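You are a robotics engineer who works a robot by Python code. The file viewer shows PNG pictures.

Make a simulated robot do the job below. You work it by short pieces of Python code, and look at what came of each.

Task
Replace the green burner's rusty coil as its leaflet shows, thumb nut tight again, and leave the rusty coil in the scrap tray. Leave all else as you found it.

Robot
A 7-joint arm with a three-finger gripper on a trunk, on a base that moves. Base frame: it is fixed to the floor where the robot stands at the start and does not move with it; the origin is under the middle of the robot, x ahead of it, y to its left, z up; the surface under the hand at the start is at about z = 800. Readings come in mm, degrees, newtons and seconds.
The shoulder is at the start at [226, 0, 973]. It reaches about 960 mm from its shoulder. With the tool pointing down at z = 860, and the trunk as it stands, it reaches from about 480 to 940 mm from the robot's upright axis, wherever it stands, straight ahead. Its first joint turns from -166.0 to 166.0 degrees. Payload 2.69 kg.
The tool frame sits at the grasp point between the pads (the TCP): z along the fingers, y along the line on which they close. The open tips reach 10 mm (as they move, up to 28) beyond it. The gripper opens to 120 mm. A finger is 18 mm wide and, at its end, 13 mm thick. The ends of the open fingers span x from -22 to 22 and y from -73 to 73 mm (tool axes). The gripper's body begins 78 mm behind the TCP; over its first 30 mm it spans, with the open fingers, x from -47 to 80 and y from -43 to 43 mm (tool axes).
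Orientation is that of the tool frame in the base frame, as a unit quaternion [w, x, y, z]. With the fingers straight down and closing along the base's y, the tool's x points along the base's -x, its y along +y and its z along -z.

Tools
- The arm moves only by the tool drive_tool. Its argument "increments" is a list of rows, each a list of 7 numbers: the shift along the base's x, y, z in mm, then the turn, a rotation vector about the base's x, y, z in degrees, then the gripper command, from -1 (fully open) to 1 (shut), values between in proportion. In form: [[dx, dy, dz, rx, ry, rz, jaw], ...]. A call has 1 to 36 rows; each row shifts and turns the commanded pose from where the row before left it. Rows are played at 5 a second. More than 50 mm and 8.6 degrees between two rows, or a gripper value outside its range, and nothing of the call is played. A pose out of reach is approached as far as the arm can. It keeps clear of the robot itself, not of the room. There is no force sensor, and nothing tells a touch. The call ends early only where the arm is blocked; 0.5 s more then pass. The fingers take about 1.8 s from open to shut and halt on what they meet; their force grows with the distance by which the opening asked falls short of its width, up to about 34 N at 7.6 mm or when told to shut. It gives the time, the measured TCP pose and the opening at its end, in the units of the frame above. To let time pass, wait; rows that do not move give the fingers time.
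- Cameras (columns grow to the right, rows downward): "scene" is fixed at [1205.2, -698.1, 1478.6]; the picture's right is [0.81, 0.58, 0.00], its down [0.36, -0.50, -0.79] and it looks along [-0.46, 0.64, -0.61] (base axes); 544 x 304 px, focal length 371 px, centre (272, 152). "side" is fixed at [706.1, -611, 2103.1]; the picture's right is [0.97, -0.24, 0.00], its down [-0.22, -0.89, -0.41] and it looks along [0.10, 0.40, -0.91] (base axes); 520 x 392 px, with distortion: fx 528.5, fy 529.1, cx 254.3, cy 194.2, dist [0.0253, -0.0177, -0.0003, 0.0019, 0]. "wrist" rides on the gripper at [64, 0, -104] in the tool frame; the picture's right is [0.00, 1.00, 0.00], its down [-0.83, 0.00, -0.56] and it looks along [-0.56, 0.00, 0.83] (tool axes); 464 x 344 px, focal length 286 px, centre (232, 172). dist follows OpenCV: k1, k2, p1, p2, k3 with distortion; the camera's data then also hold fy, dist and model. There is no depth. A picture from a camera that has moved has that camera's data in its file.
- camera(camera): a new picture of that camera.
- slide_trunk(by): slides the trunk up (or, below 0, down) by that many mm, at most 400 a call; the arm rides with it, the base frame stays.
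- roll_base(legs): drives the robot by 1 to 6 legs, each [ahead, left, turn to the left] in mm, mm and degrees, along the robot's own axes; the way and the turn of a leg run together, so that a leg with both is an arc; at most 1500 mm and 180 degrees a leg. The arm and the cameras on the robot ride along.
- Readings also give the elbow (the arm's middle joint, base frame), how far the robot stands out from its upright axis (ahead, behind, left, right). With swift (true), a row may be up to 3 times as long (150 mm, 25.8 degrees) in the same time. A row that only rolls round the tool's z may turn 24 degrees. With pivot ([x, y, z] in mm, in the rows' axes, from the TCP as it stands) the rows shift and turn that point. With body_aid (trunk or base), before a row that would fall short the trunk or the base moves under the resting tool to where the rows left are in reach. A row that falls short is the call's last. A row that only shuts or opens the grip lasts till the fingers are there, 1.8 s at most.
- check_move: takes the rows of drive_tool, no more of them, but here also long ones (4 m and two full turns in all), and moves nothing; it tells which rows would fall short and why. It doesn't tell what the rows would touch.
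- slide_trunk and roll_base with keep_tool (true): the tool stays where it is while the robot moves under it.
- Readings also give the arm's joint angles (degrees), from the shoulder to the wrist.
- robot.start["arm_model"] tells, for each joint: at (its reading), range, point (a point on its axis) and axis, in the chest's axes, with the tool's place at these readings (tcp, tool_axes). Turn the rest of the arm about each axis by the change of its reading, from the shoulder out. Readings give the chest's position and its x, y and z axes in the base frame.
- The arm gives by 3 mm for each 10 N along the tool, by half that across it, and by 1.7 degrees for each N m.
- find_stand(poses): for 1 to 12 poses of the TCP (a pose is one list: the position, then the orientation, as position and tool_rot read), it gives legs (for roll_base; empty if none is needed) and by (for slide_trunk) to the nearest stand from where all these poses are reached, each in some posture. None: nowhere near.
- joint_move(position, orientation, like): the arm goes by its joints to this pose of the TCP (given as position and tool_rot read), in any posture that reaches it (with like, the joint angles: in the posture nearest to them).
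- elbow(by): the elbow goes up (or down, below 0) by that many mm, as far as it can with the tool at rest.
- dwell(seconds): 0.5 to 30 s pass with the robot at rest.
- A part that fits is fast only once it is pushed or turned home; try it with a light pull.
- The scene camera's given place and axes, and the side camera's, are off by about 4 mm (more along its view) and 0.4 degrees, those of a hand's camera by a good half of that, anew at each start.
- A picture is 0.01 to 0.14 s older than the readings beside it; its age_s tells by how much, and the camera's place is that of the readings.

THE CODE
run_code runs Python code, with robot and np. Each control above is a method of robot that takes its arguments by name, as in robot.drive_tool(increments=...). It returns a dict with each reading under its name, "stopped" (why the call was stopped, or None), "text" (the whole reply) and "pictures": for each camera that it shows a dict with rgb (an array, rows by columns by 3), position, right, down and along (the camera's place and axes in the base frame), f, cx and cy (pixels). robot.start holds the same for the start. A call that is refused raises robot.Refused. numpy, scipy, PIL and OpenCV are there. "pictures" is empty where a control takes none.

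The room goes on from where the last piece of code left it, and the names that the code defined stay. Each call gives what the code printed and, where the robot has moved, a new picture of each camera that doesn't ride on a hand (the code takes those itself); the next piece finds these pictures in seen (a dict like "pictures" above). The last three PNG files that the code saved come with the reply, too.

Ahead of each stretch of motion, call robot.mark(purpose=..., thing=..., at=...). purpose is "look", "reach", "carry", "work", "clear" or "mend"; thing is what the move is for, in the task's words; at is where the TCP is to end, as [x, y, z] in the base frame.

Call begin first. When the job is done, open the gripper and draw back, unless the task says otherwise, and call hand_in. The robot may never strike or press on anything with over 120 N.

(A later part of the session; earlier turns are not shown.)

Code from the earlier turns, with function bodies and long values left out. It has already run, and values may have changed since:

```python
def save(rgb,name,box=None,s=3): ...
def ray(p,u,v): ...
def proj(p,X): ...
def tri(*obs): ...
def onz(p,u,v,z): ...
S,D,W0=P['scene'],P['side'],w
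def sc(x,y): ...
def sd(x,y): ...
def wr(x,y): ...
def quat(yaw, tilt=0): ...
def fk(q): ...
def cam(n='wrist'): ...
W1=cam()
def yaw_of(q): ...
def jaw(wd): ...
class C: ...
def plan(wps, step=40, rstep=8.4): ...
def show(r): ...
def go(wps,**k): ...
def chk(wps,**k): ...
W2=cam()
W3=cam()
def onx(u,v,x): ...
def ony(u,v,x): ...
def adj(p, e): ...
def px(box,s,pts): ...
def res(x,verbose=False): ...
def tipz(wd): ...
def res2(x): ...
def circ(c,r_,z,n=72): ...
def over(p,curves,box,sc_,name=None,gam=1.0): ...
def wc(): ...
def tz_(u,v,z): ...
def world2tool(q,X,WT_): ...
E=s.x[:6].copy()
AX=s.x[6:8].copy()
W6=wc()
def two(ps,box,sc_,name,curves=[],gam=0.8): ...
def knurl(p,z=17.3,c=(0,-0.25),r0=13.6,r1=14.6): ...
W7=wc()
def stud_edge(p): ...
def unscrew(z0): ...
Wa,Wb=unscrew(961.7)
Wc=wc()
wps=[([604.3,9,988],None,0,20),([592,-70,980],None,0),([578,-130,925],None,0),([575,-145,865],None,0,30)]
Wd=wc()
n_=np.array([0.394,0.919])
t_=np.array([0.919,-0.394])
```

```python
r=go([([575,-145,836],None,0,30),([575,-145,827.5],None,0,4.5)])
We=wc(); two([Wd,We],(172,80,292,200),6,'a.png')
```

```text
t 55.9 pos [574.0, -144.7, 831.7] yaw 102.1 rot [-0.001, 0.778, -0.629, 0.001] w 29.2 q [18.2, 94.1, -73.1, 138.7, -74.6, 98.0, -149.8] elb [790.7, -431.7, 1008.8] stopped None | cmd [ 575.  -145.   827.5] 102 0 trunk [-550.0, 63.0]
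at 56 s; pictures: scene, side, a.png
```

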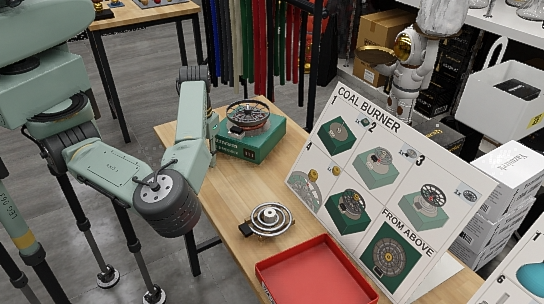

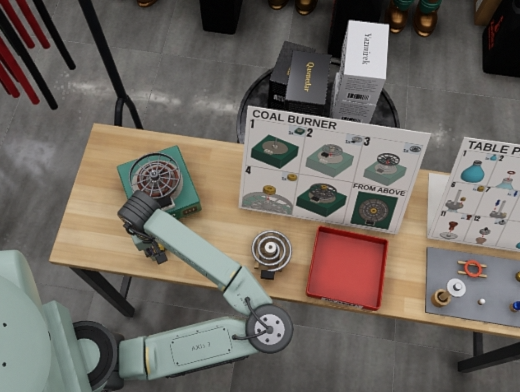

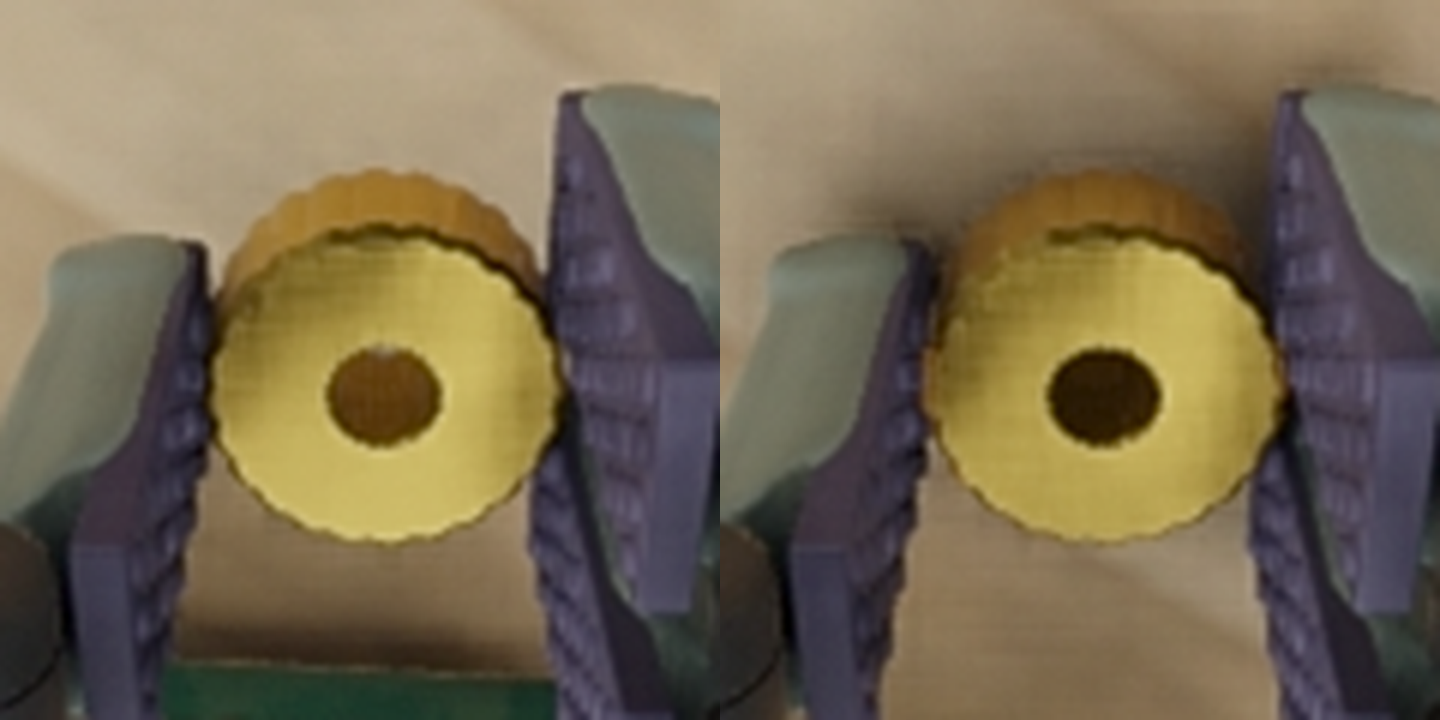

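```python
NUT=np.array([575,-145.]); 
robot.mark(purpose="clear",thing="thumb nut",at=[575,-145,900])
r=go([([575,-145,830.5],None,0),(None,None,42)])
Wf=wc()
robot.mark(purpose="reach",thing="grate",at=[604.3,9.2,940.5])
r=go([([575,-143,880],None,42,30),([580,-115,955],90,42),([595,-40,990],76,42),([604,9,985],69,42,30)])
Wg=wc()
over(Wg,[circ(AX,37.4,908,36),circ(AX,3,938.5,12),circ(AX,11,929.5,24)],(132,20,332,200),6,'a.png')
two([We,Wf],(172,80,292,200),6,'b.png')
```

```text
t 56.8 pos [574.8, -145.0, 831.1] yaw 102.1 rot [-0.001, 0.778, -0.629, 0.001] w 42.2 q [18.2, 94.1, -73.2, 138.8, -74.7, 98.0, -149.8] elb [790.7, -431.7, 1008.8] stopped None | cmd [ 575.  -145.   830.5] 102 42 trunk [-550.0, 63.0]
t 59.3 pos [604.8, 8.9, 986.8] yaw 69.0 rot [-0.004, -0.566, 0.824, 0.0] w 42.2 q [-2.0, 114.0, -72.3, 98.6, -62.6, 102.5, -131.4] elb [737.1, -313.1, 1129.6] stopped None | cmd [604.   9. 985.] 69 42 trunk [-550.0, 63.0]
at 59 s; pictures: scene, side, a.png, b.png
```

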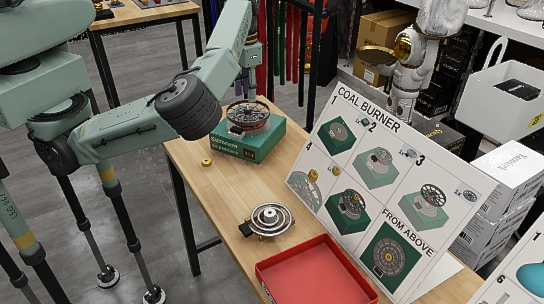

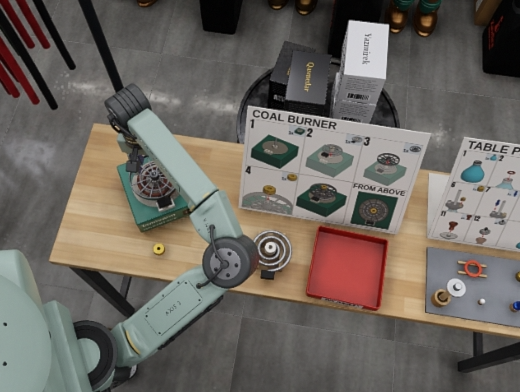

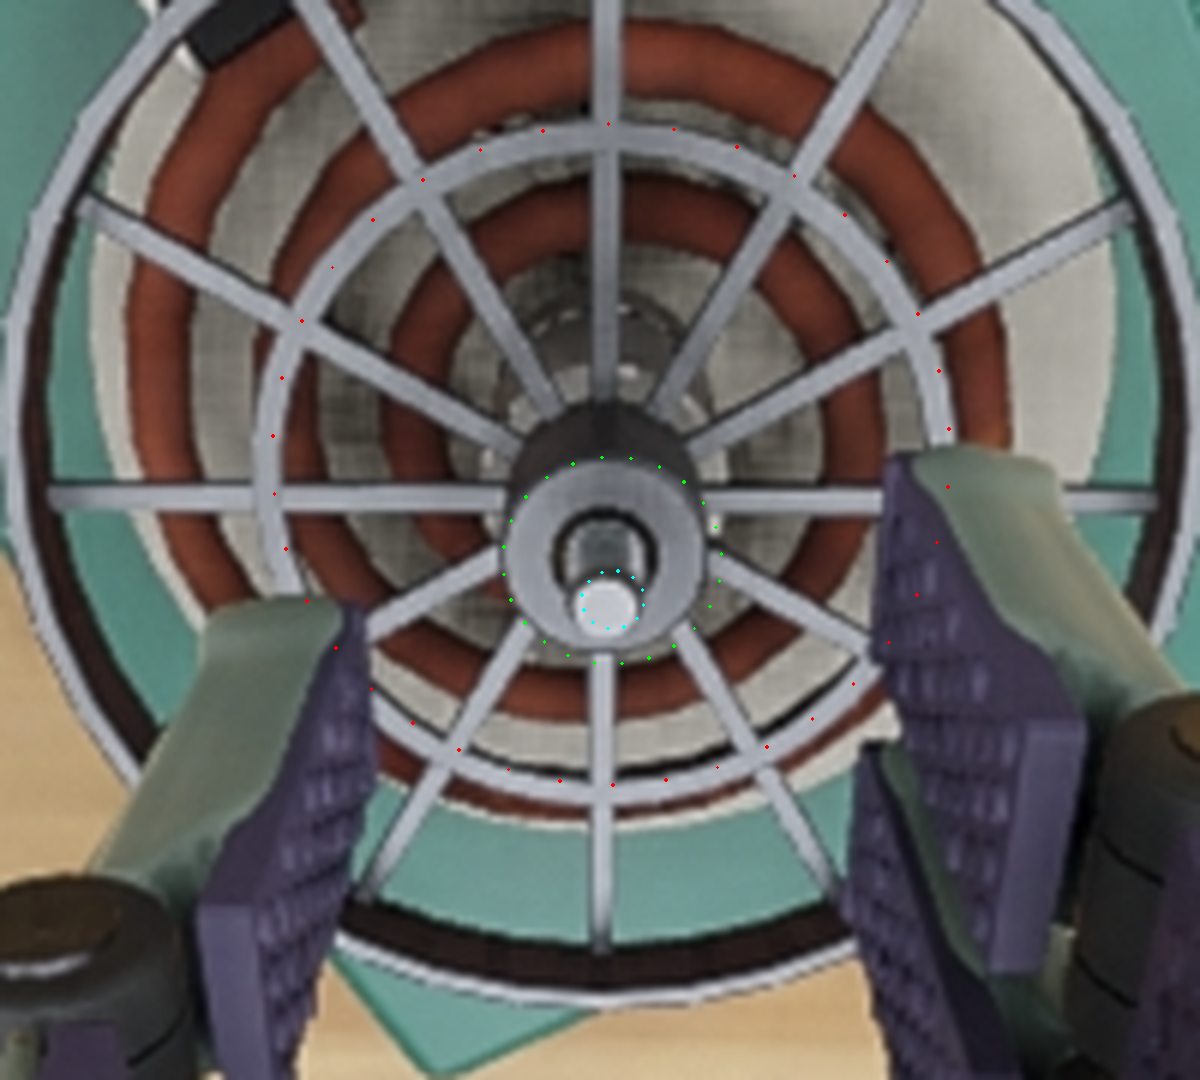

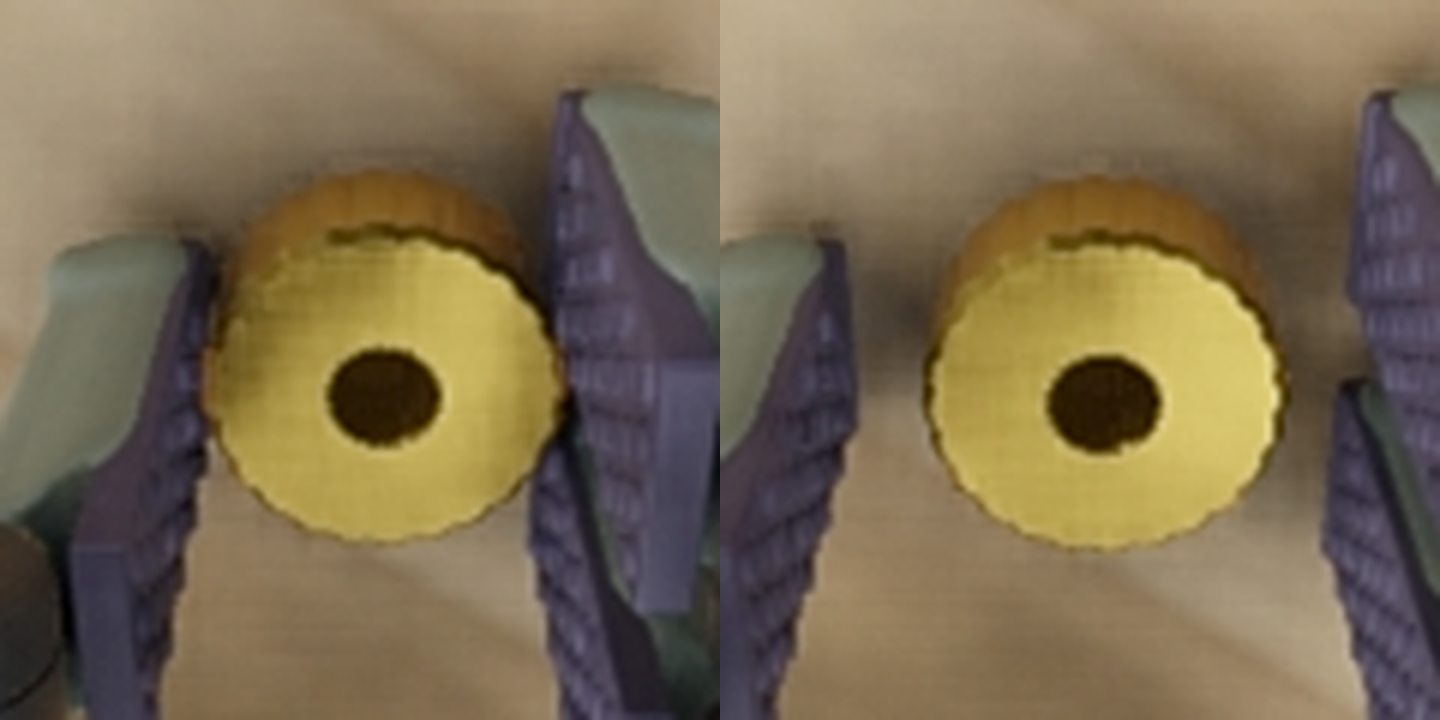

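```python
r=go([([604,9,950],69,36,20),([604,9,940.5],69,36,10)])
Wh=wc()
r=go([(None,None,0)])
Wi=wc()
two([Wh,Wi],(172,80,292,200),6,'a.png')
save(Wi['rgb'],'b.png',None,2.5)
```

```text
t 60.3 pos [604.1, 9.5, 940.2] yaw 69.1 rot [0.001, -0.567, 0.824, 0.0] w 35.7 q [-1.2, 110.8, -75.3, 103.4, -66.2, 98.6, -129.8] elb [749.4, -315.1, 1107.4] stopped None | cmd [604.    9.  940.5] 69 36 trunk [-550.0, 63.0]
t 61.3 pos [604.4, 9.6, 940.2] yaw 69.1 rot [0.002, -0.567, 0.824, -0.001] w 20.9 q [-1.2, 110.8, -75.4, 103.4, -66.3, 98.6, -129.8] elb [749.4, -315.1, 1107.4] stopped None | cmd [604.    9.  940.5] 69 0 trunk [-550.0, 63.0]
at 61 s; pictures: scene, side, a.png, b.png
```

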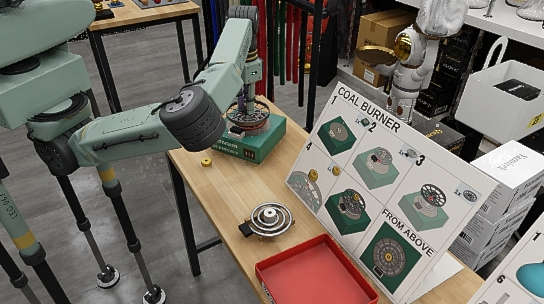

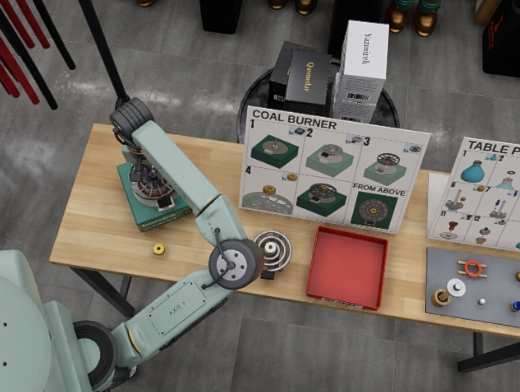

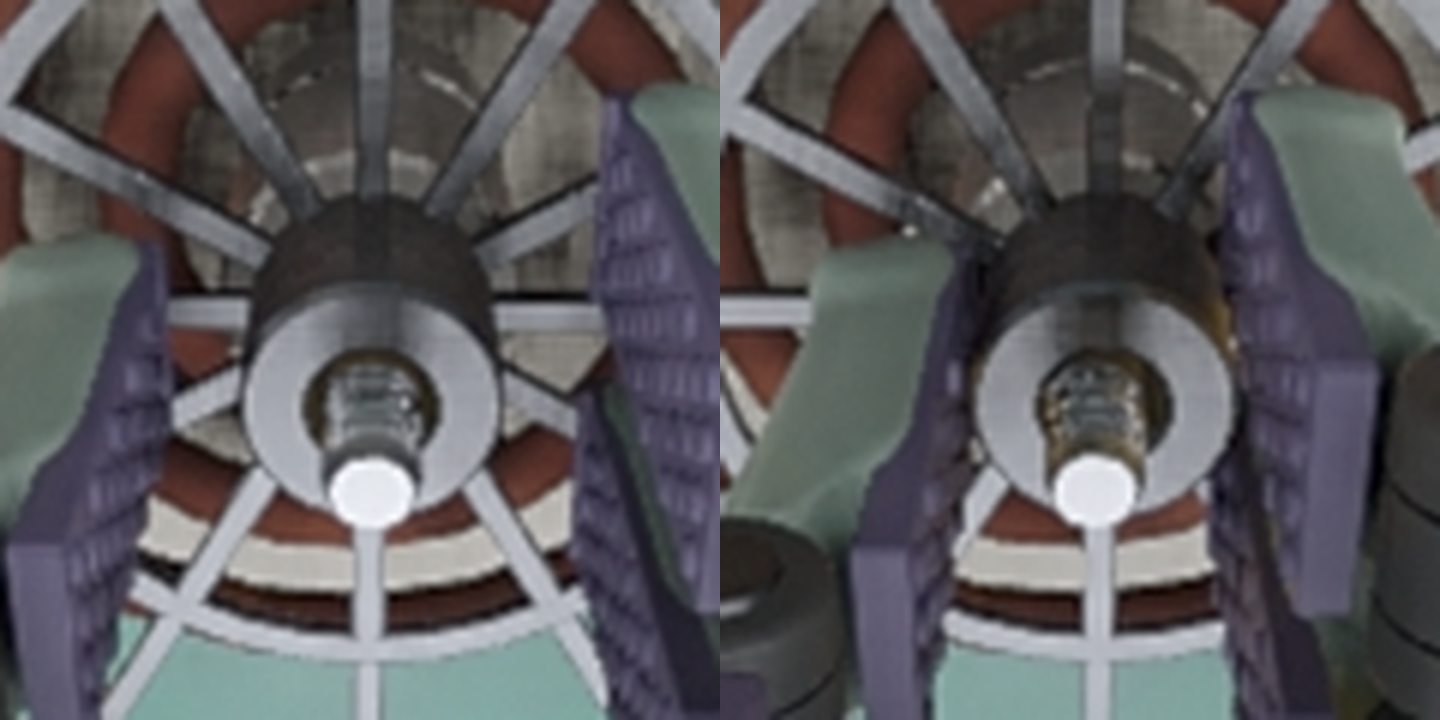

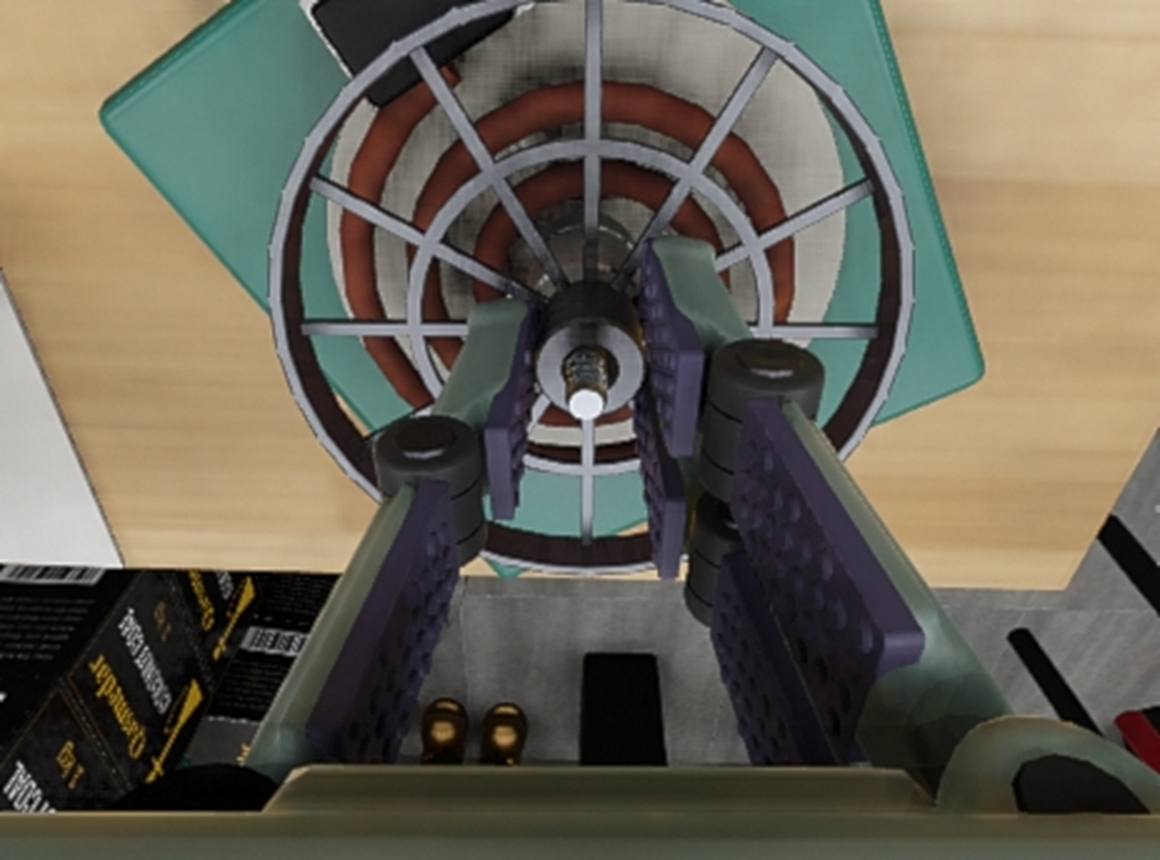

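```python
robot.mark(purpose="carry",thing="grate",at=[700,-165,838])
r=go([([604.4,9,952],None,0,6),([604.4,9,992],None,0,20)])
Wj=wc(); save(Wj['rgb'],'a.png',None,2.5)
```

```text
t 62.5 pos [604.2, 8.8, 992.4] yaw 69.1 rot [0.001, -0.567, 0.824, 0.0] w 20.9 q [-2.1, 114.3, -71.5, 98.3, -62.7, 103.2, -131.3] elb [737.0, -312.9, 1129.4] stopped None | cmd [604.4   9.  992. ] 69 0 trunk [-550.0, 63.0]
at 63 s; pictures: scene, side, a.png
```

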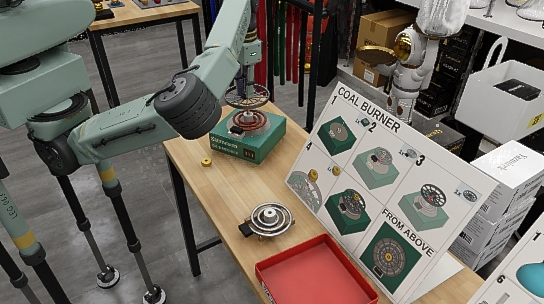

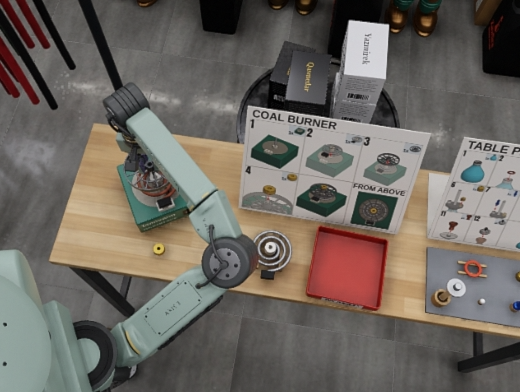

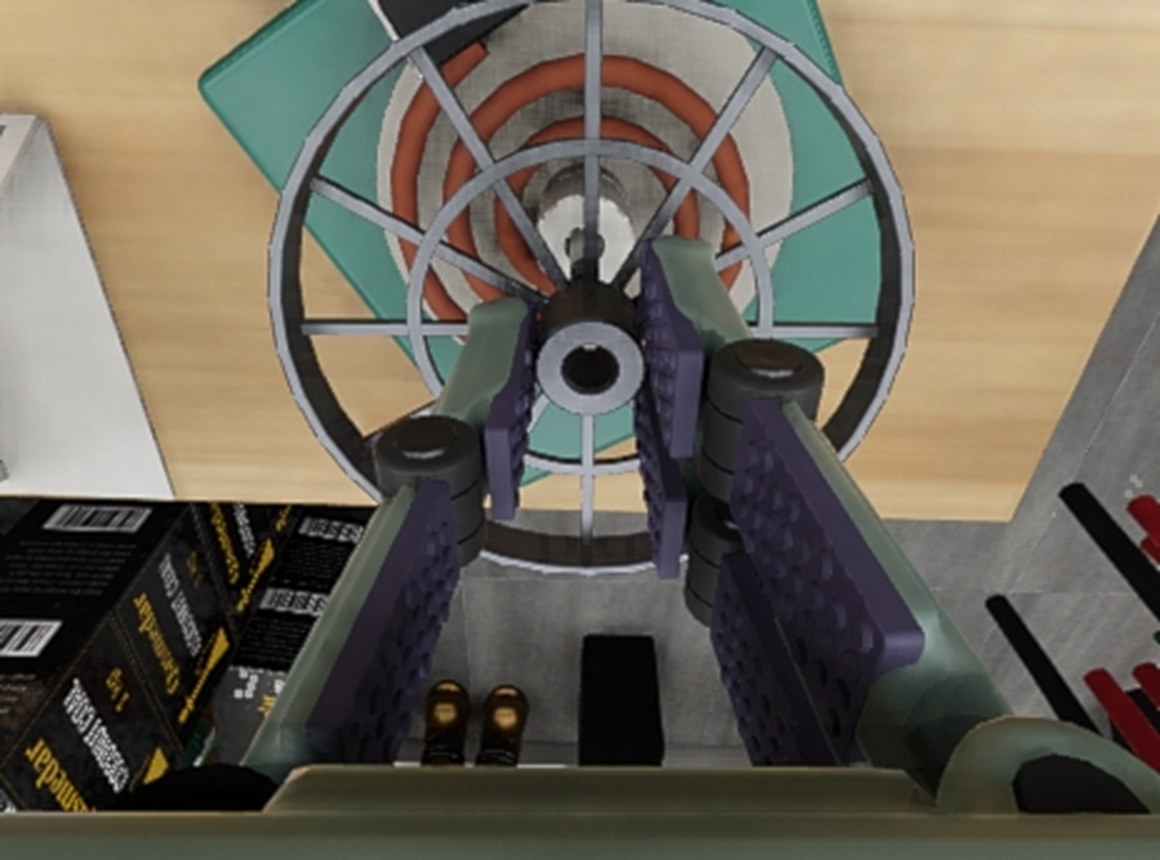

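```python
wps=[([645,-70,992],None,0),([688,-145,950],None,0),([700,-165,880],None,0,36)]
r=go(wps)
Wk=wc(); save(Wk['rgb'],'a.png',None,2.5)
```

```text
t 64.9 pos [699.4, -164.1, 883.0] yaw 69.1 rot [0.002, -0.567, 0.824, -0.001] w 20.9 q [32.3, 101.9, -72.0, 125.1, -70.0, 97.5, -142.9] elb [766.5, -514.1, 1058.1] stopped None | cmd [ 700. -165.  880.] 69 0 trunk [-550.0, 63.0]
at 65 s; pictures: scene, side, a.png
```

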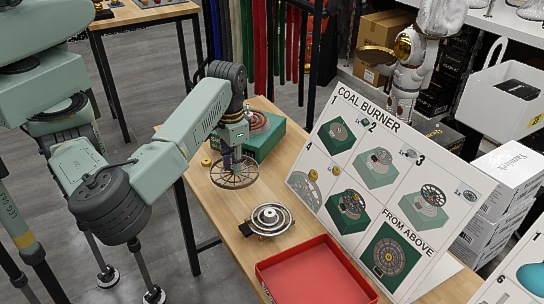

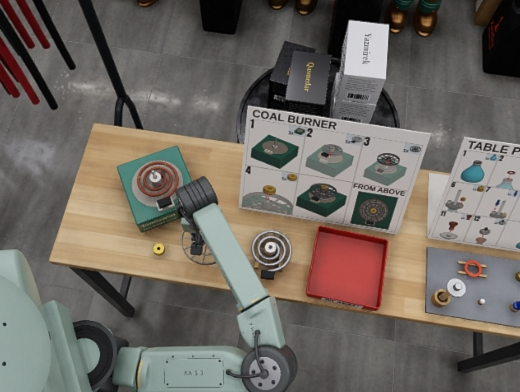

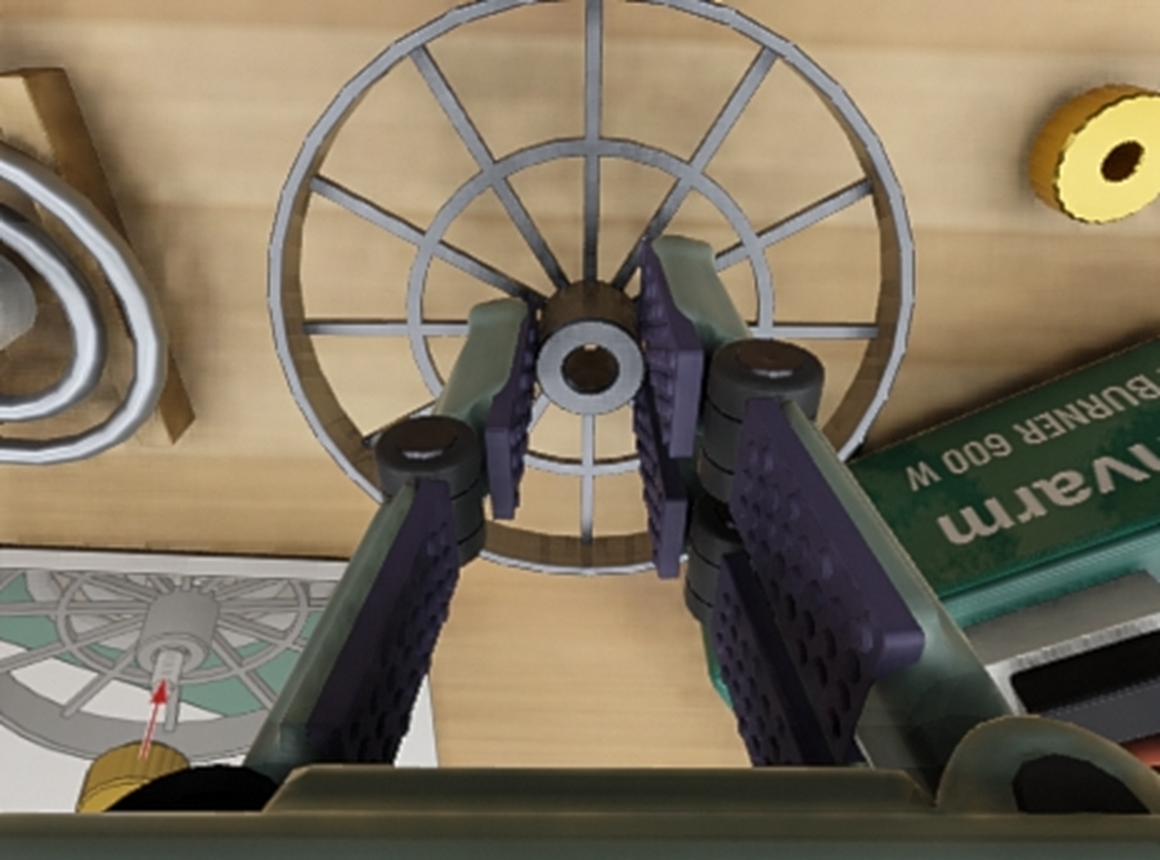

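```python
r=go([([700,-165,846],None,0,20),([700,-165,835],None,0,4)])
Wl=wc(); two([Wk,Wl],(92,0,372,240),2.6,'a.png')
```

```text
t 66.3 pos [700.6, -165.8, 836.7] yaw 69.1 rot [0.002, -0.567, 0.824, -0.001] w 20.9 q [32.7, 98.7, -77.7, 127.6, -75.7, 94.4, -142.5] elb [771.8, -516.2, 1035.5] stopped None | cmd [ 700. -165.  835.] 69 0 trunk [-550.0, 63.0]
at 66 s; pictures: scene, side, a.png
```

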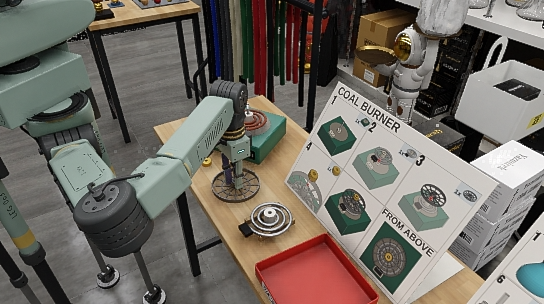

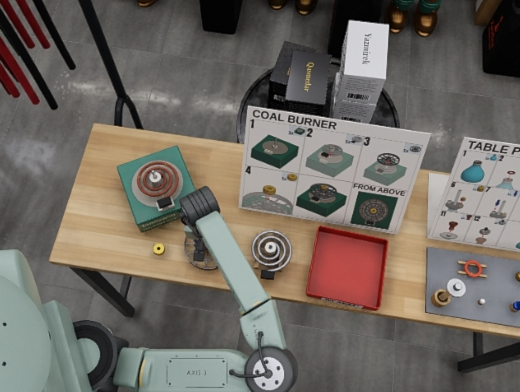

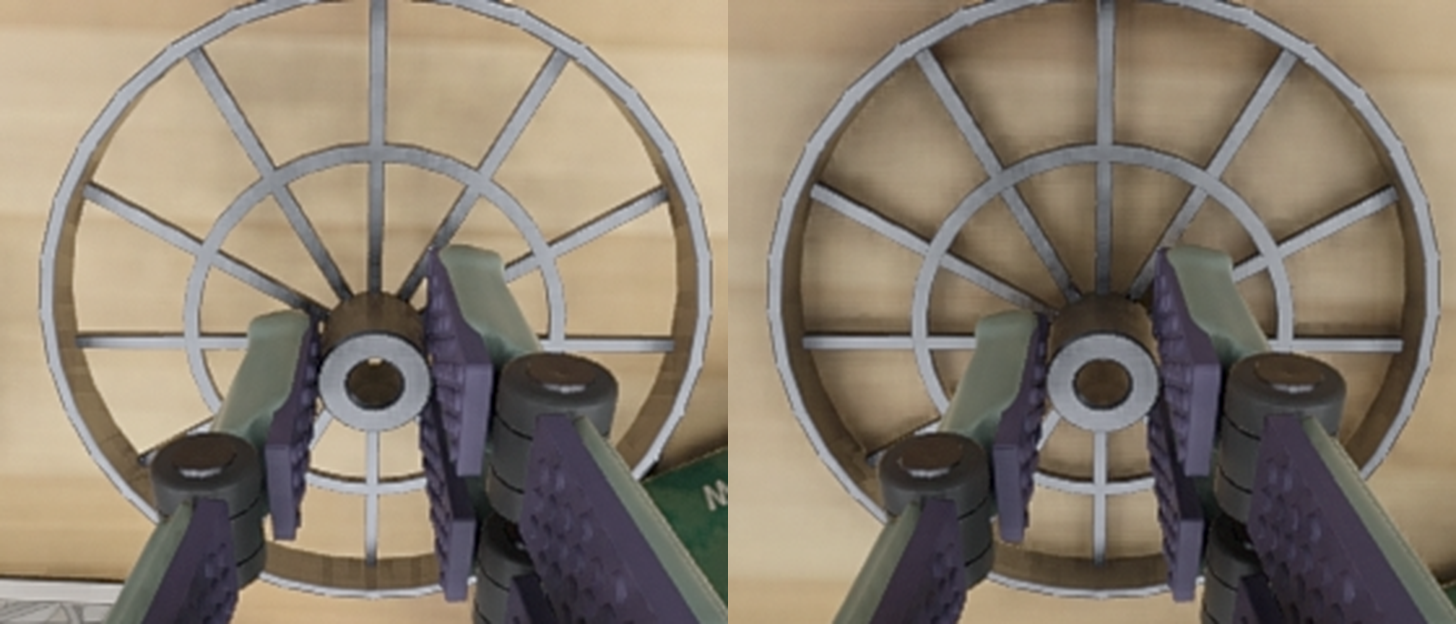

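```python
robot.mark(purpose="clear",thing="grate",at=[700,-165,880])
r=go([([700,-165,836],None,36)]+[(None,None,36)])
Wm=wc(); two([Wl,Wm],(92,0,372,240),2.6,'b.png')
robot.mark(purpose="reach",thing="rusty coil",at=[604.3,9.2,917])
r=go([([700,-165,880],None,38,25),([680,-125,950],55,42),([630,-35,990],34,46),([604.3,9.2,978],24,46,30)])
Wn=wc(); save(Wn['rgb'],'a.png',None,2.5)
```

```text
t 66.9 pos [701.0, -164.4, 837.7] yaw 69.1 rot [0.002, -0.567, 0.824, -0.001] w 36.3 q [32.7, 98.8, -77.6, 127.5, -75.6, 94.4, -142.5] elb [771.8, -516.2, 1035.5] stopped None | cmd [ 700. -165.  836.] 69 36 trunk [-550.0, 63.0]
t 69.5 pos [602.8, 10.7, 978.6] yaw 24.0 rot [-0.002, -0.208, 0.978, 0.0] w 45.8 q [-1.8, 114.2, -73.3, 99.5, -62.7, 101.0, -86.3] elb [738.8, -313.9, 1129.9] stopped None | cmd [604.3   9.2 978. ] 24 46 trunk [-550.0, 63.0]
at 69 s; pictures: scene, side, b.png, a.png
```

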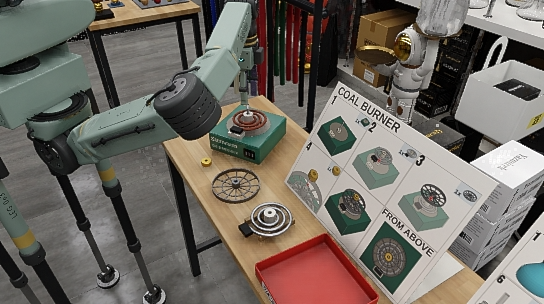

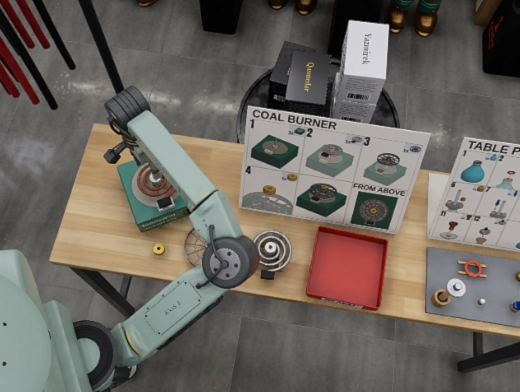

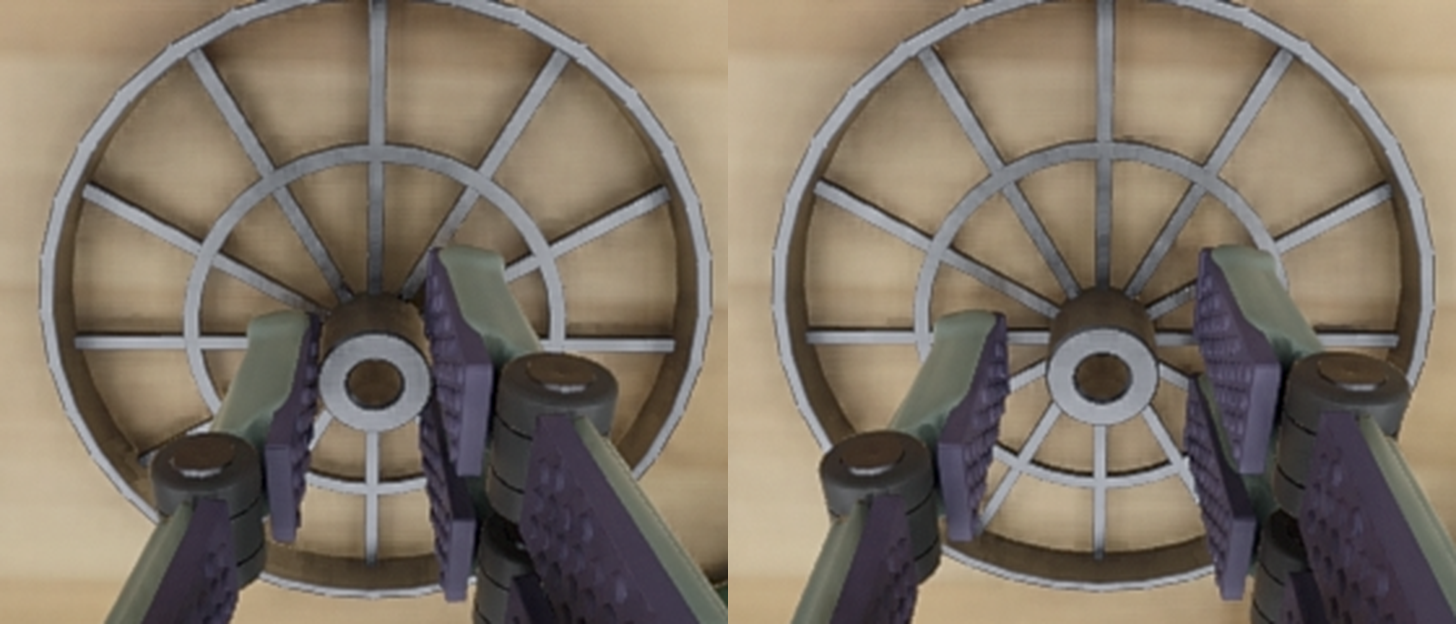

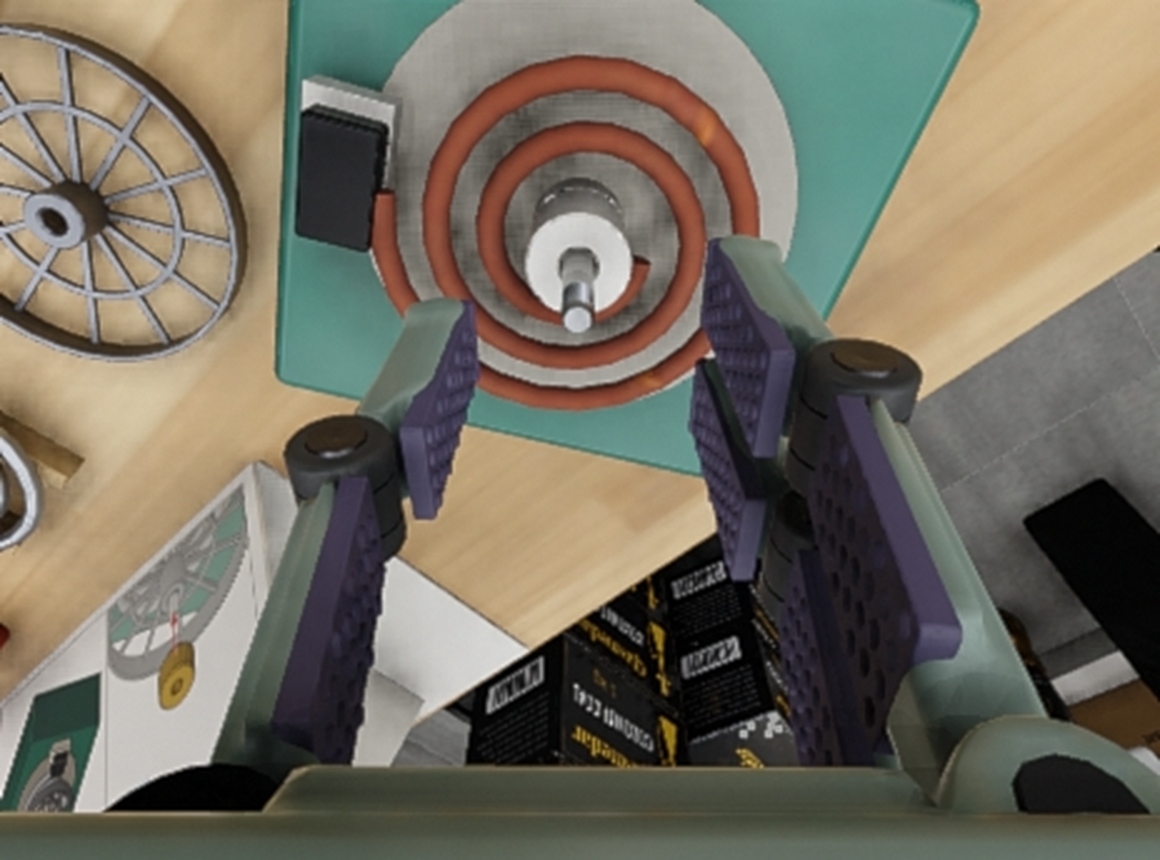

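```python
W3a=adj(W3,E);W2a=adj(W2,E);W1a=adj(W1,E)
print('tube end',tri((Wn,384/2.5,192/2.5),(Wj,480/2.5,48/2.5),(W3a,140+1060/6,480/6)))
print('stud top',tri((Wn,577/2.5,319/2.5),(Wg,132+606/6,20+606/6),(Wi,172+375/6,80+491/6)))
def zaxis(p,u,v,c=None):
    c=AX if c is None else c
    o,d=ray(p,u,v); t=((c-o[:2])@d[:2])/(d[:2]@d[:2]); return (o+t*d).round(1)
print(zaxis(Wn,578/2.5,262/2.5),zaxis(Wn,577/2.5,319/2.5),zaxis(Wg,132+606/6,20+606/6),zaxis(Wi,172+375/6,80+491/6), zaxis(Wi,172+385/6,80+403/6))
over(Wn,[circ(AX,14,904,36),circ(AX,14,884,36),circ(AX,14,878,36),circ(AX,3,939,12)],(110,15,320,170),6.5,'a.png',0.7)
save((255*(seen['scene']['rgb']/255.)**0.8),'b.png',(205,95,295,165),13)
save((255*(S['rgb']/255.)**0.7),'c.png',(230,190,310,250),14)
```

```text
tube end (array([612.5, -44.4, 889.9]), [0.3, 0.7, 0.5])
stud top (array([604.2,   9.4, 939.2]), [0.5, 0.8, 0.6])
[604.2   9.4 902.4] [604.2   9.3 938.1] [604.9   9.  939.9] [603.6   9.5 939.8] [602.8   9.8 926.5]
at 69 s; pictures: a.png, b.png, c.png
```

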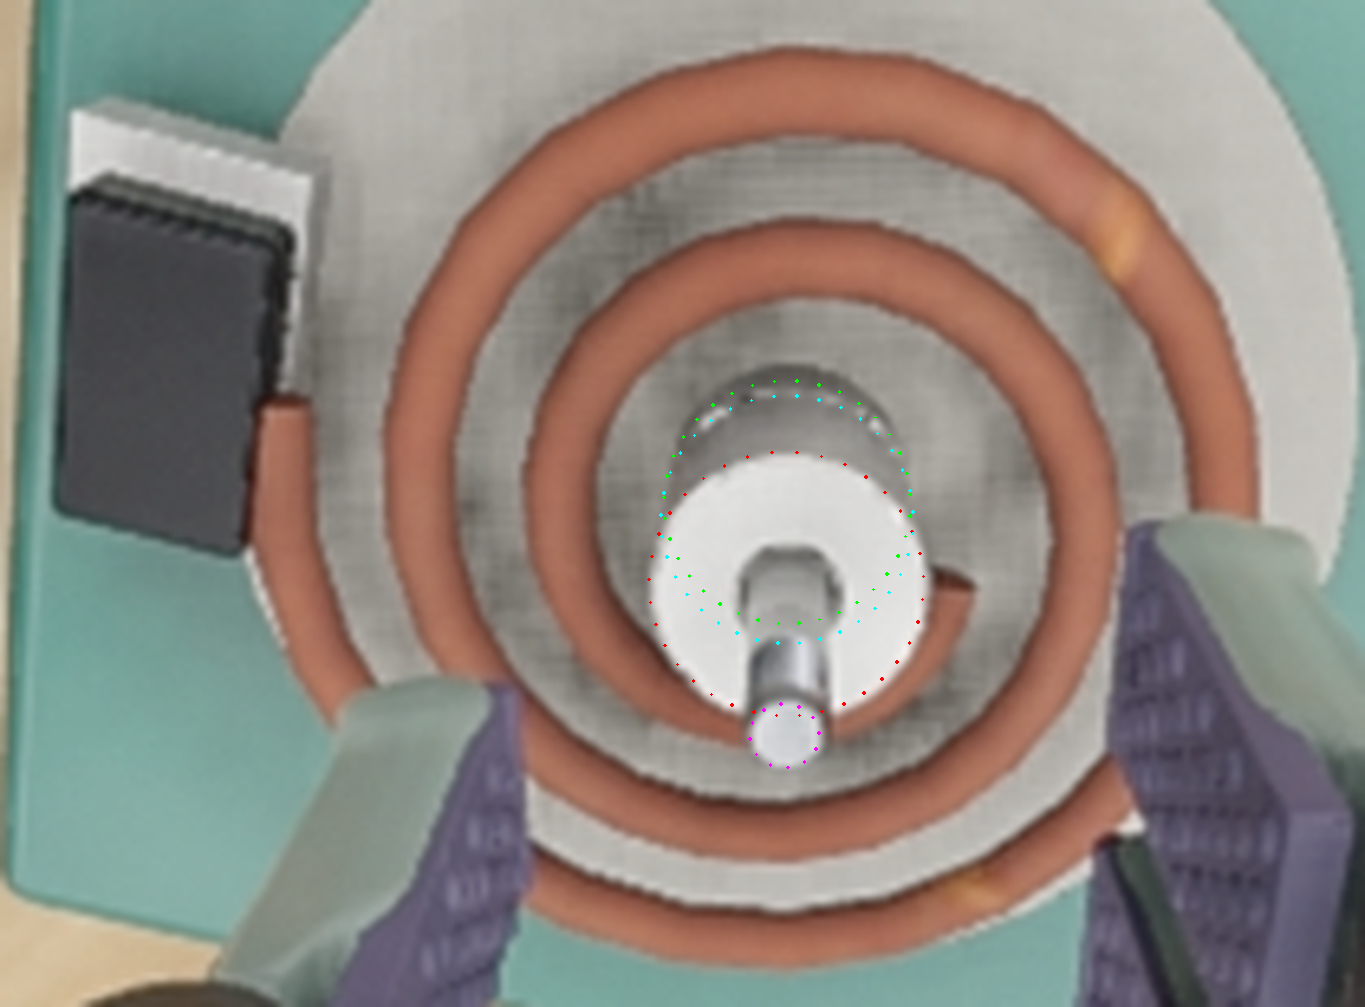

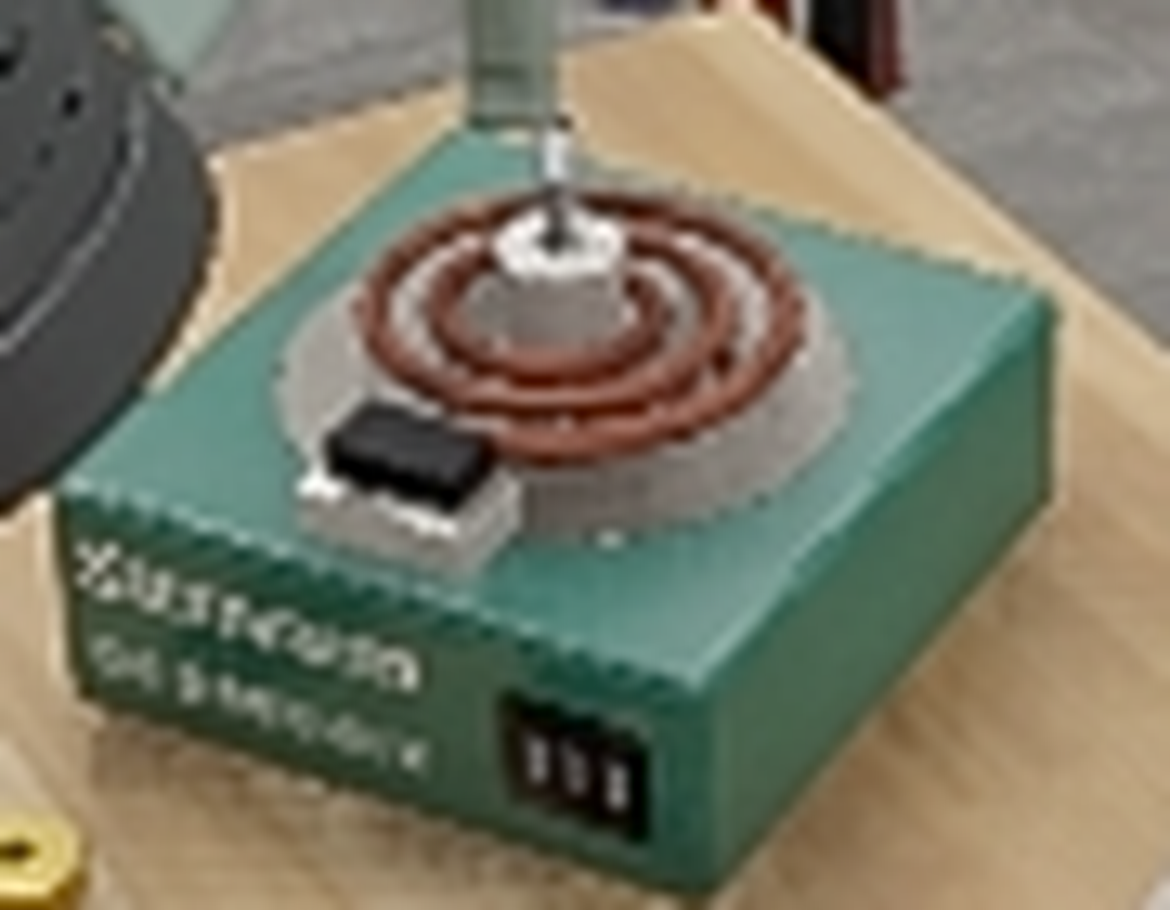

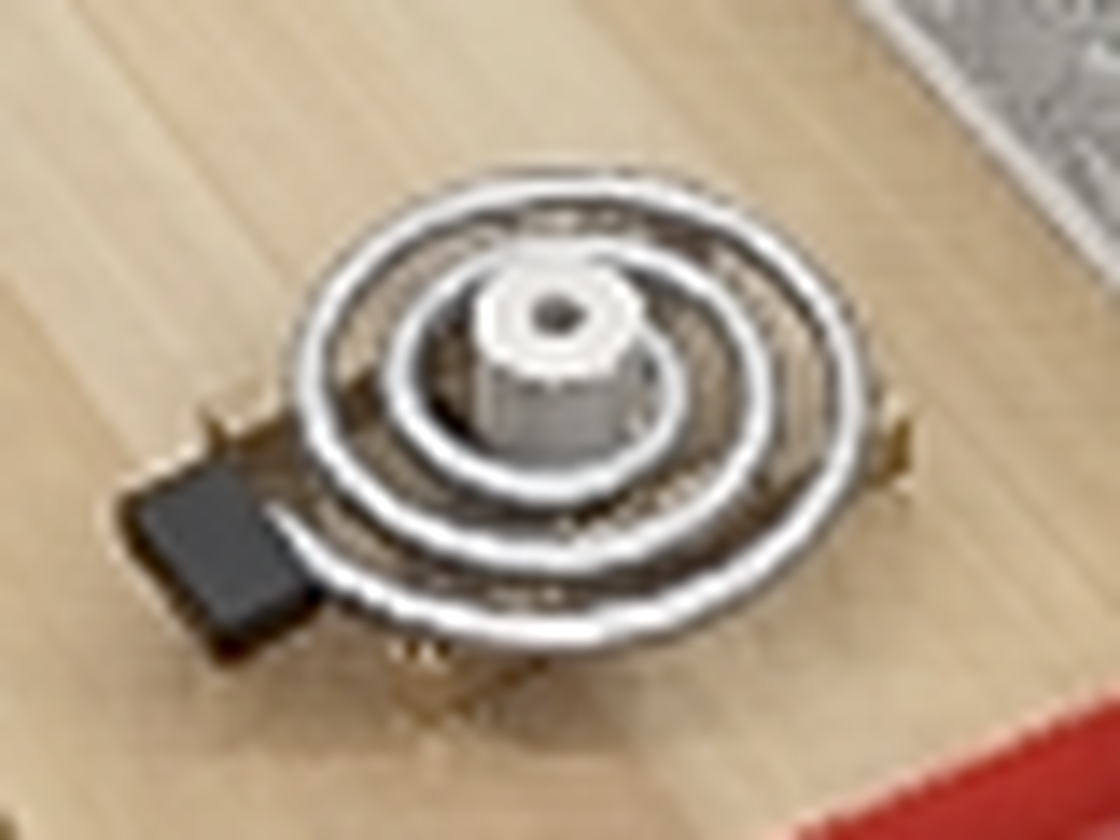

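```python
from scipy import ndimage as ndi
from scipy.optimize import minimize
def red(p):
    g=p['rgb'].astype(float)+5; m=((g[...,0]/g[...,1])>1.55)&((g[...,0]/g[...,2])>1.8)&(g[...,0]>45)&(g[...,1]/g[...,2]<1.7)
    return m
VW=[Wn,W3a,W1a,Wj,adj(W0,E),W2a,Wg,W7,W6]
MS=[ndi.gaussian_filter(red(p).astype(float),2.0) for p in VW]
def spiral(x,c=None,th0=-81,n=200):
    c=AX if c is None else c
    t=np.linspace(0.01,2.45,n); rr=x[0]-x[1]*t; a=np.radians(th0+360*t)
    return np.stack([c[0]+rr*np.cos(a),c[1]+rr*np.sin(a),np.full(n,x[2])],1)
def sc_(x,idx):
    X=spiral(x);return -sum(ndi.map_coordinates(MS[i],(proj(VW[i],X)-0.5).T[::-1],order=1).mean() for i in idx)
for idx in (range(9),[0,2,4],[1,2,4,5]):
    o=minimize(sc_,[54,15,886],args=(idx,),method='Nelder-Mead',options={'initial_simplex':np.array([[54,15,886],[55,15,886],[54,15.5,886],[54,15,888]])}); print(o.x,o.fun)
SP=o.x
over(W1a,[spiral(SP)],(300,0,464,100),8,'a.png'); over(Wn,[spiral(SP)],(110,15,320,170),6.5,'b.png',0.7)
```

```text
[ 55.6   14.84 887.4 ] -3.542086467691551
[ 54.78  14.49 888.37] -1.1368049293453073
[ 55.58  15.01 886.97] -1.1559906253248275
at 69 s; pictures: a.png, b.png
```

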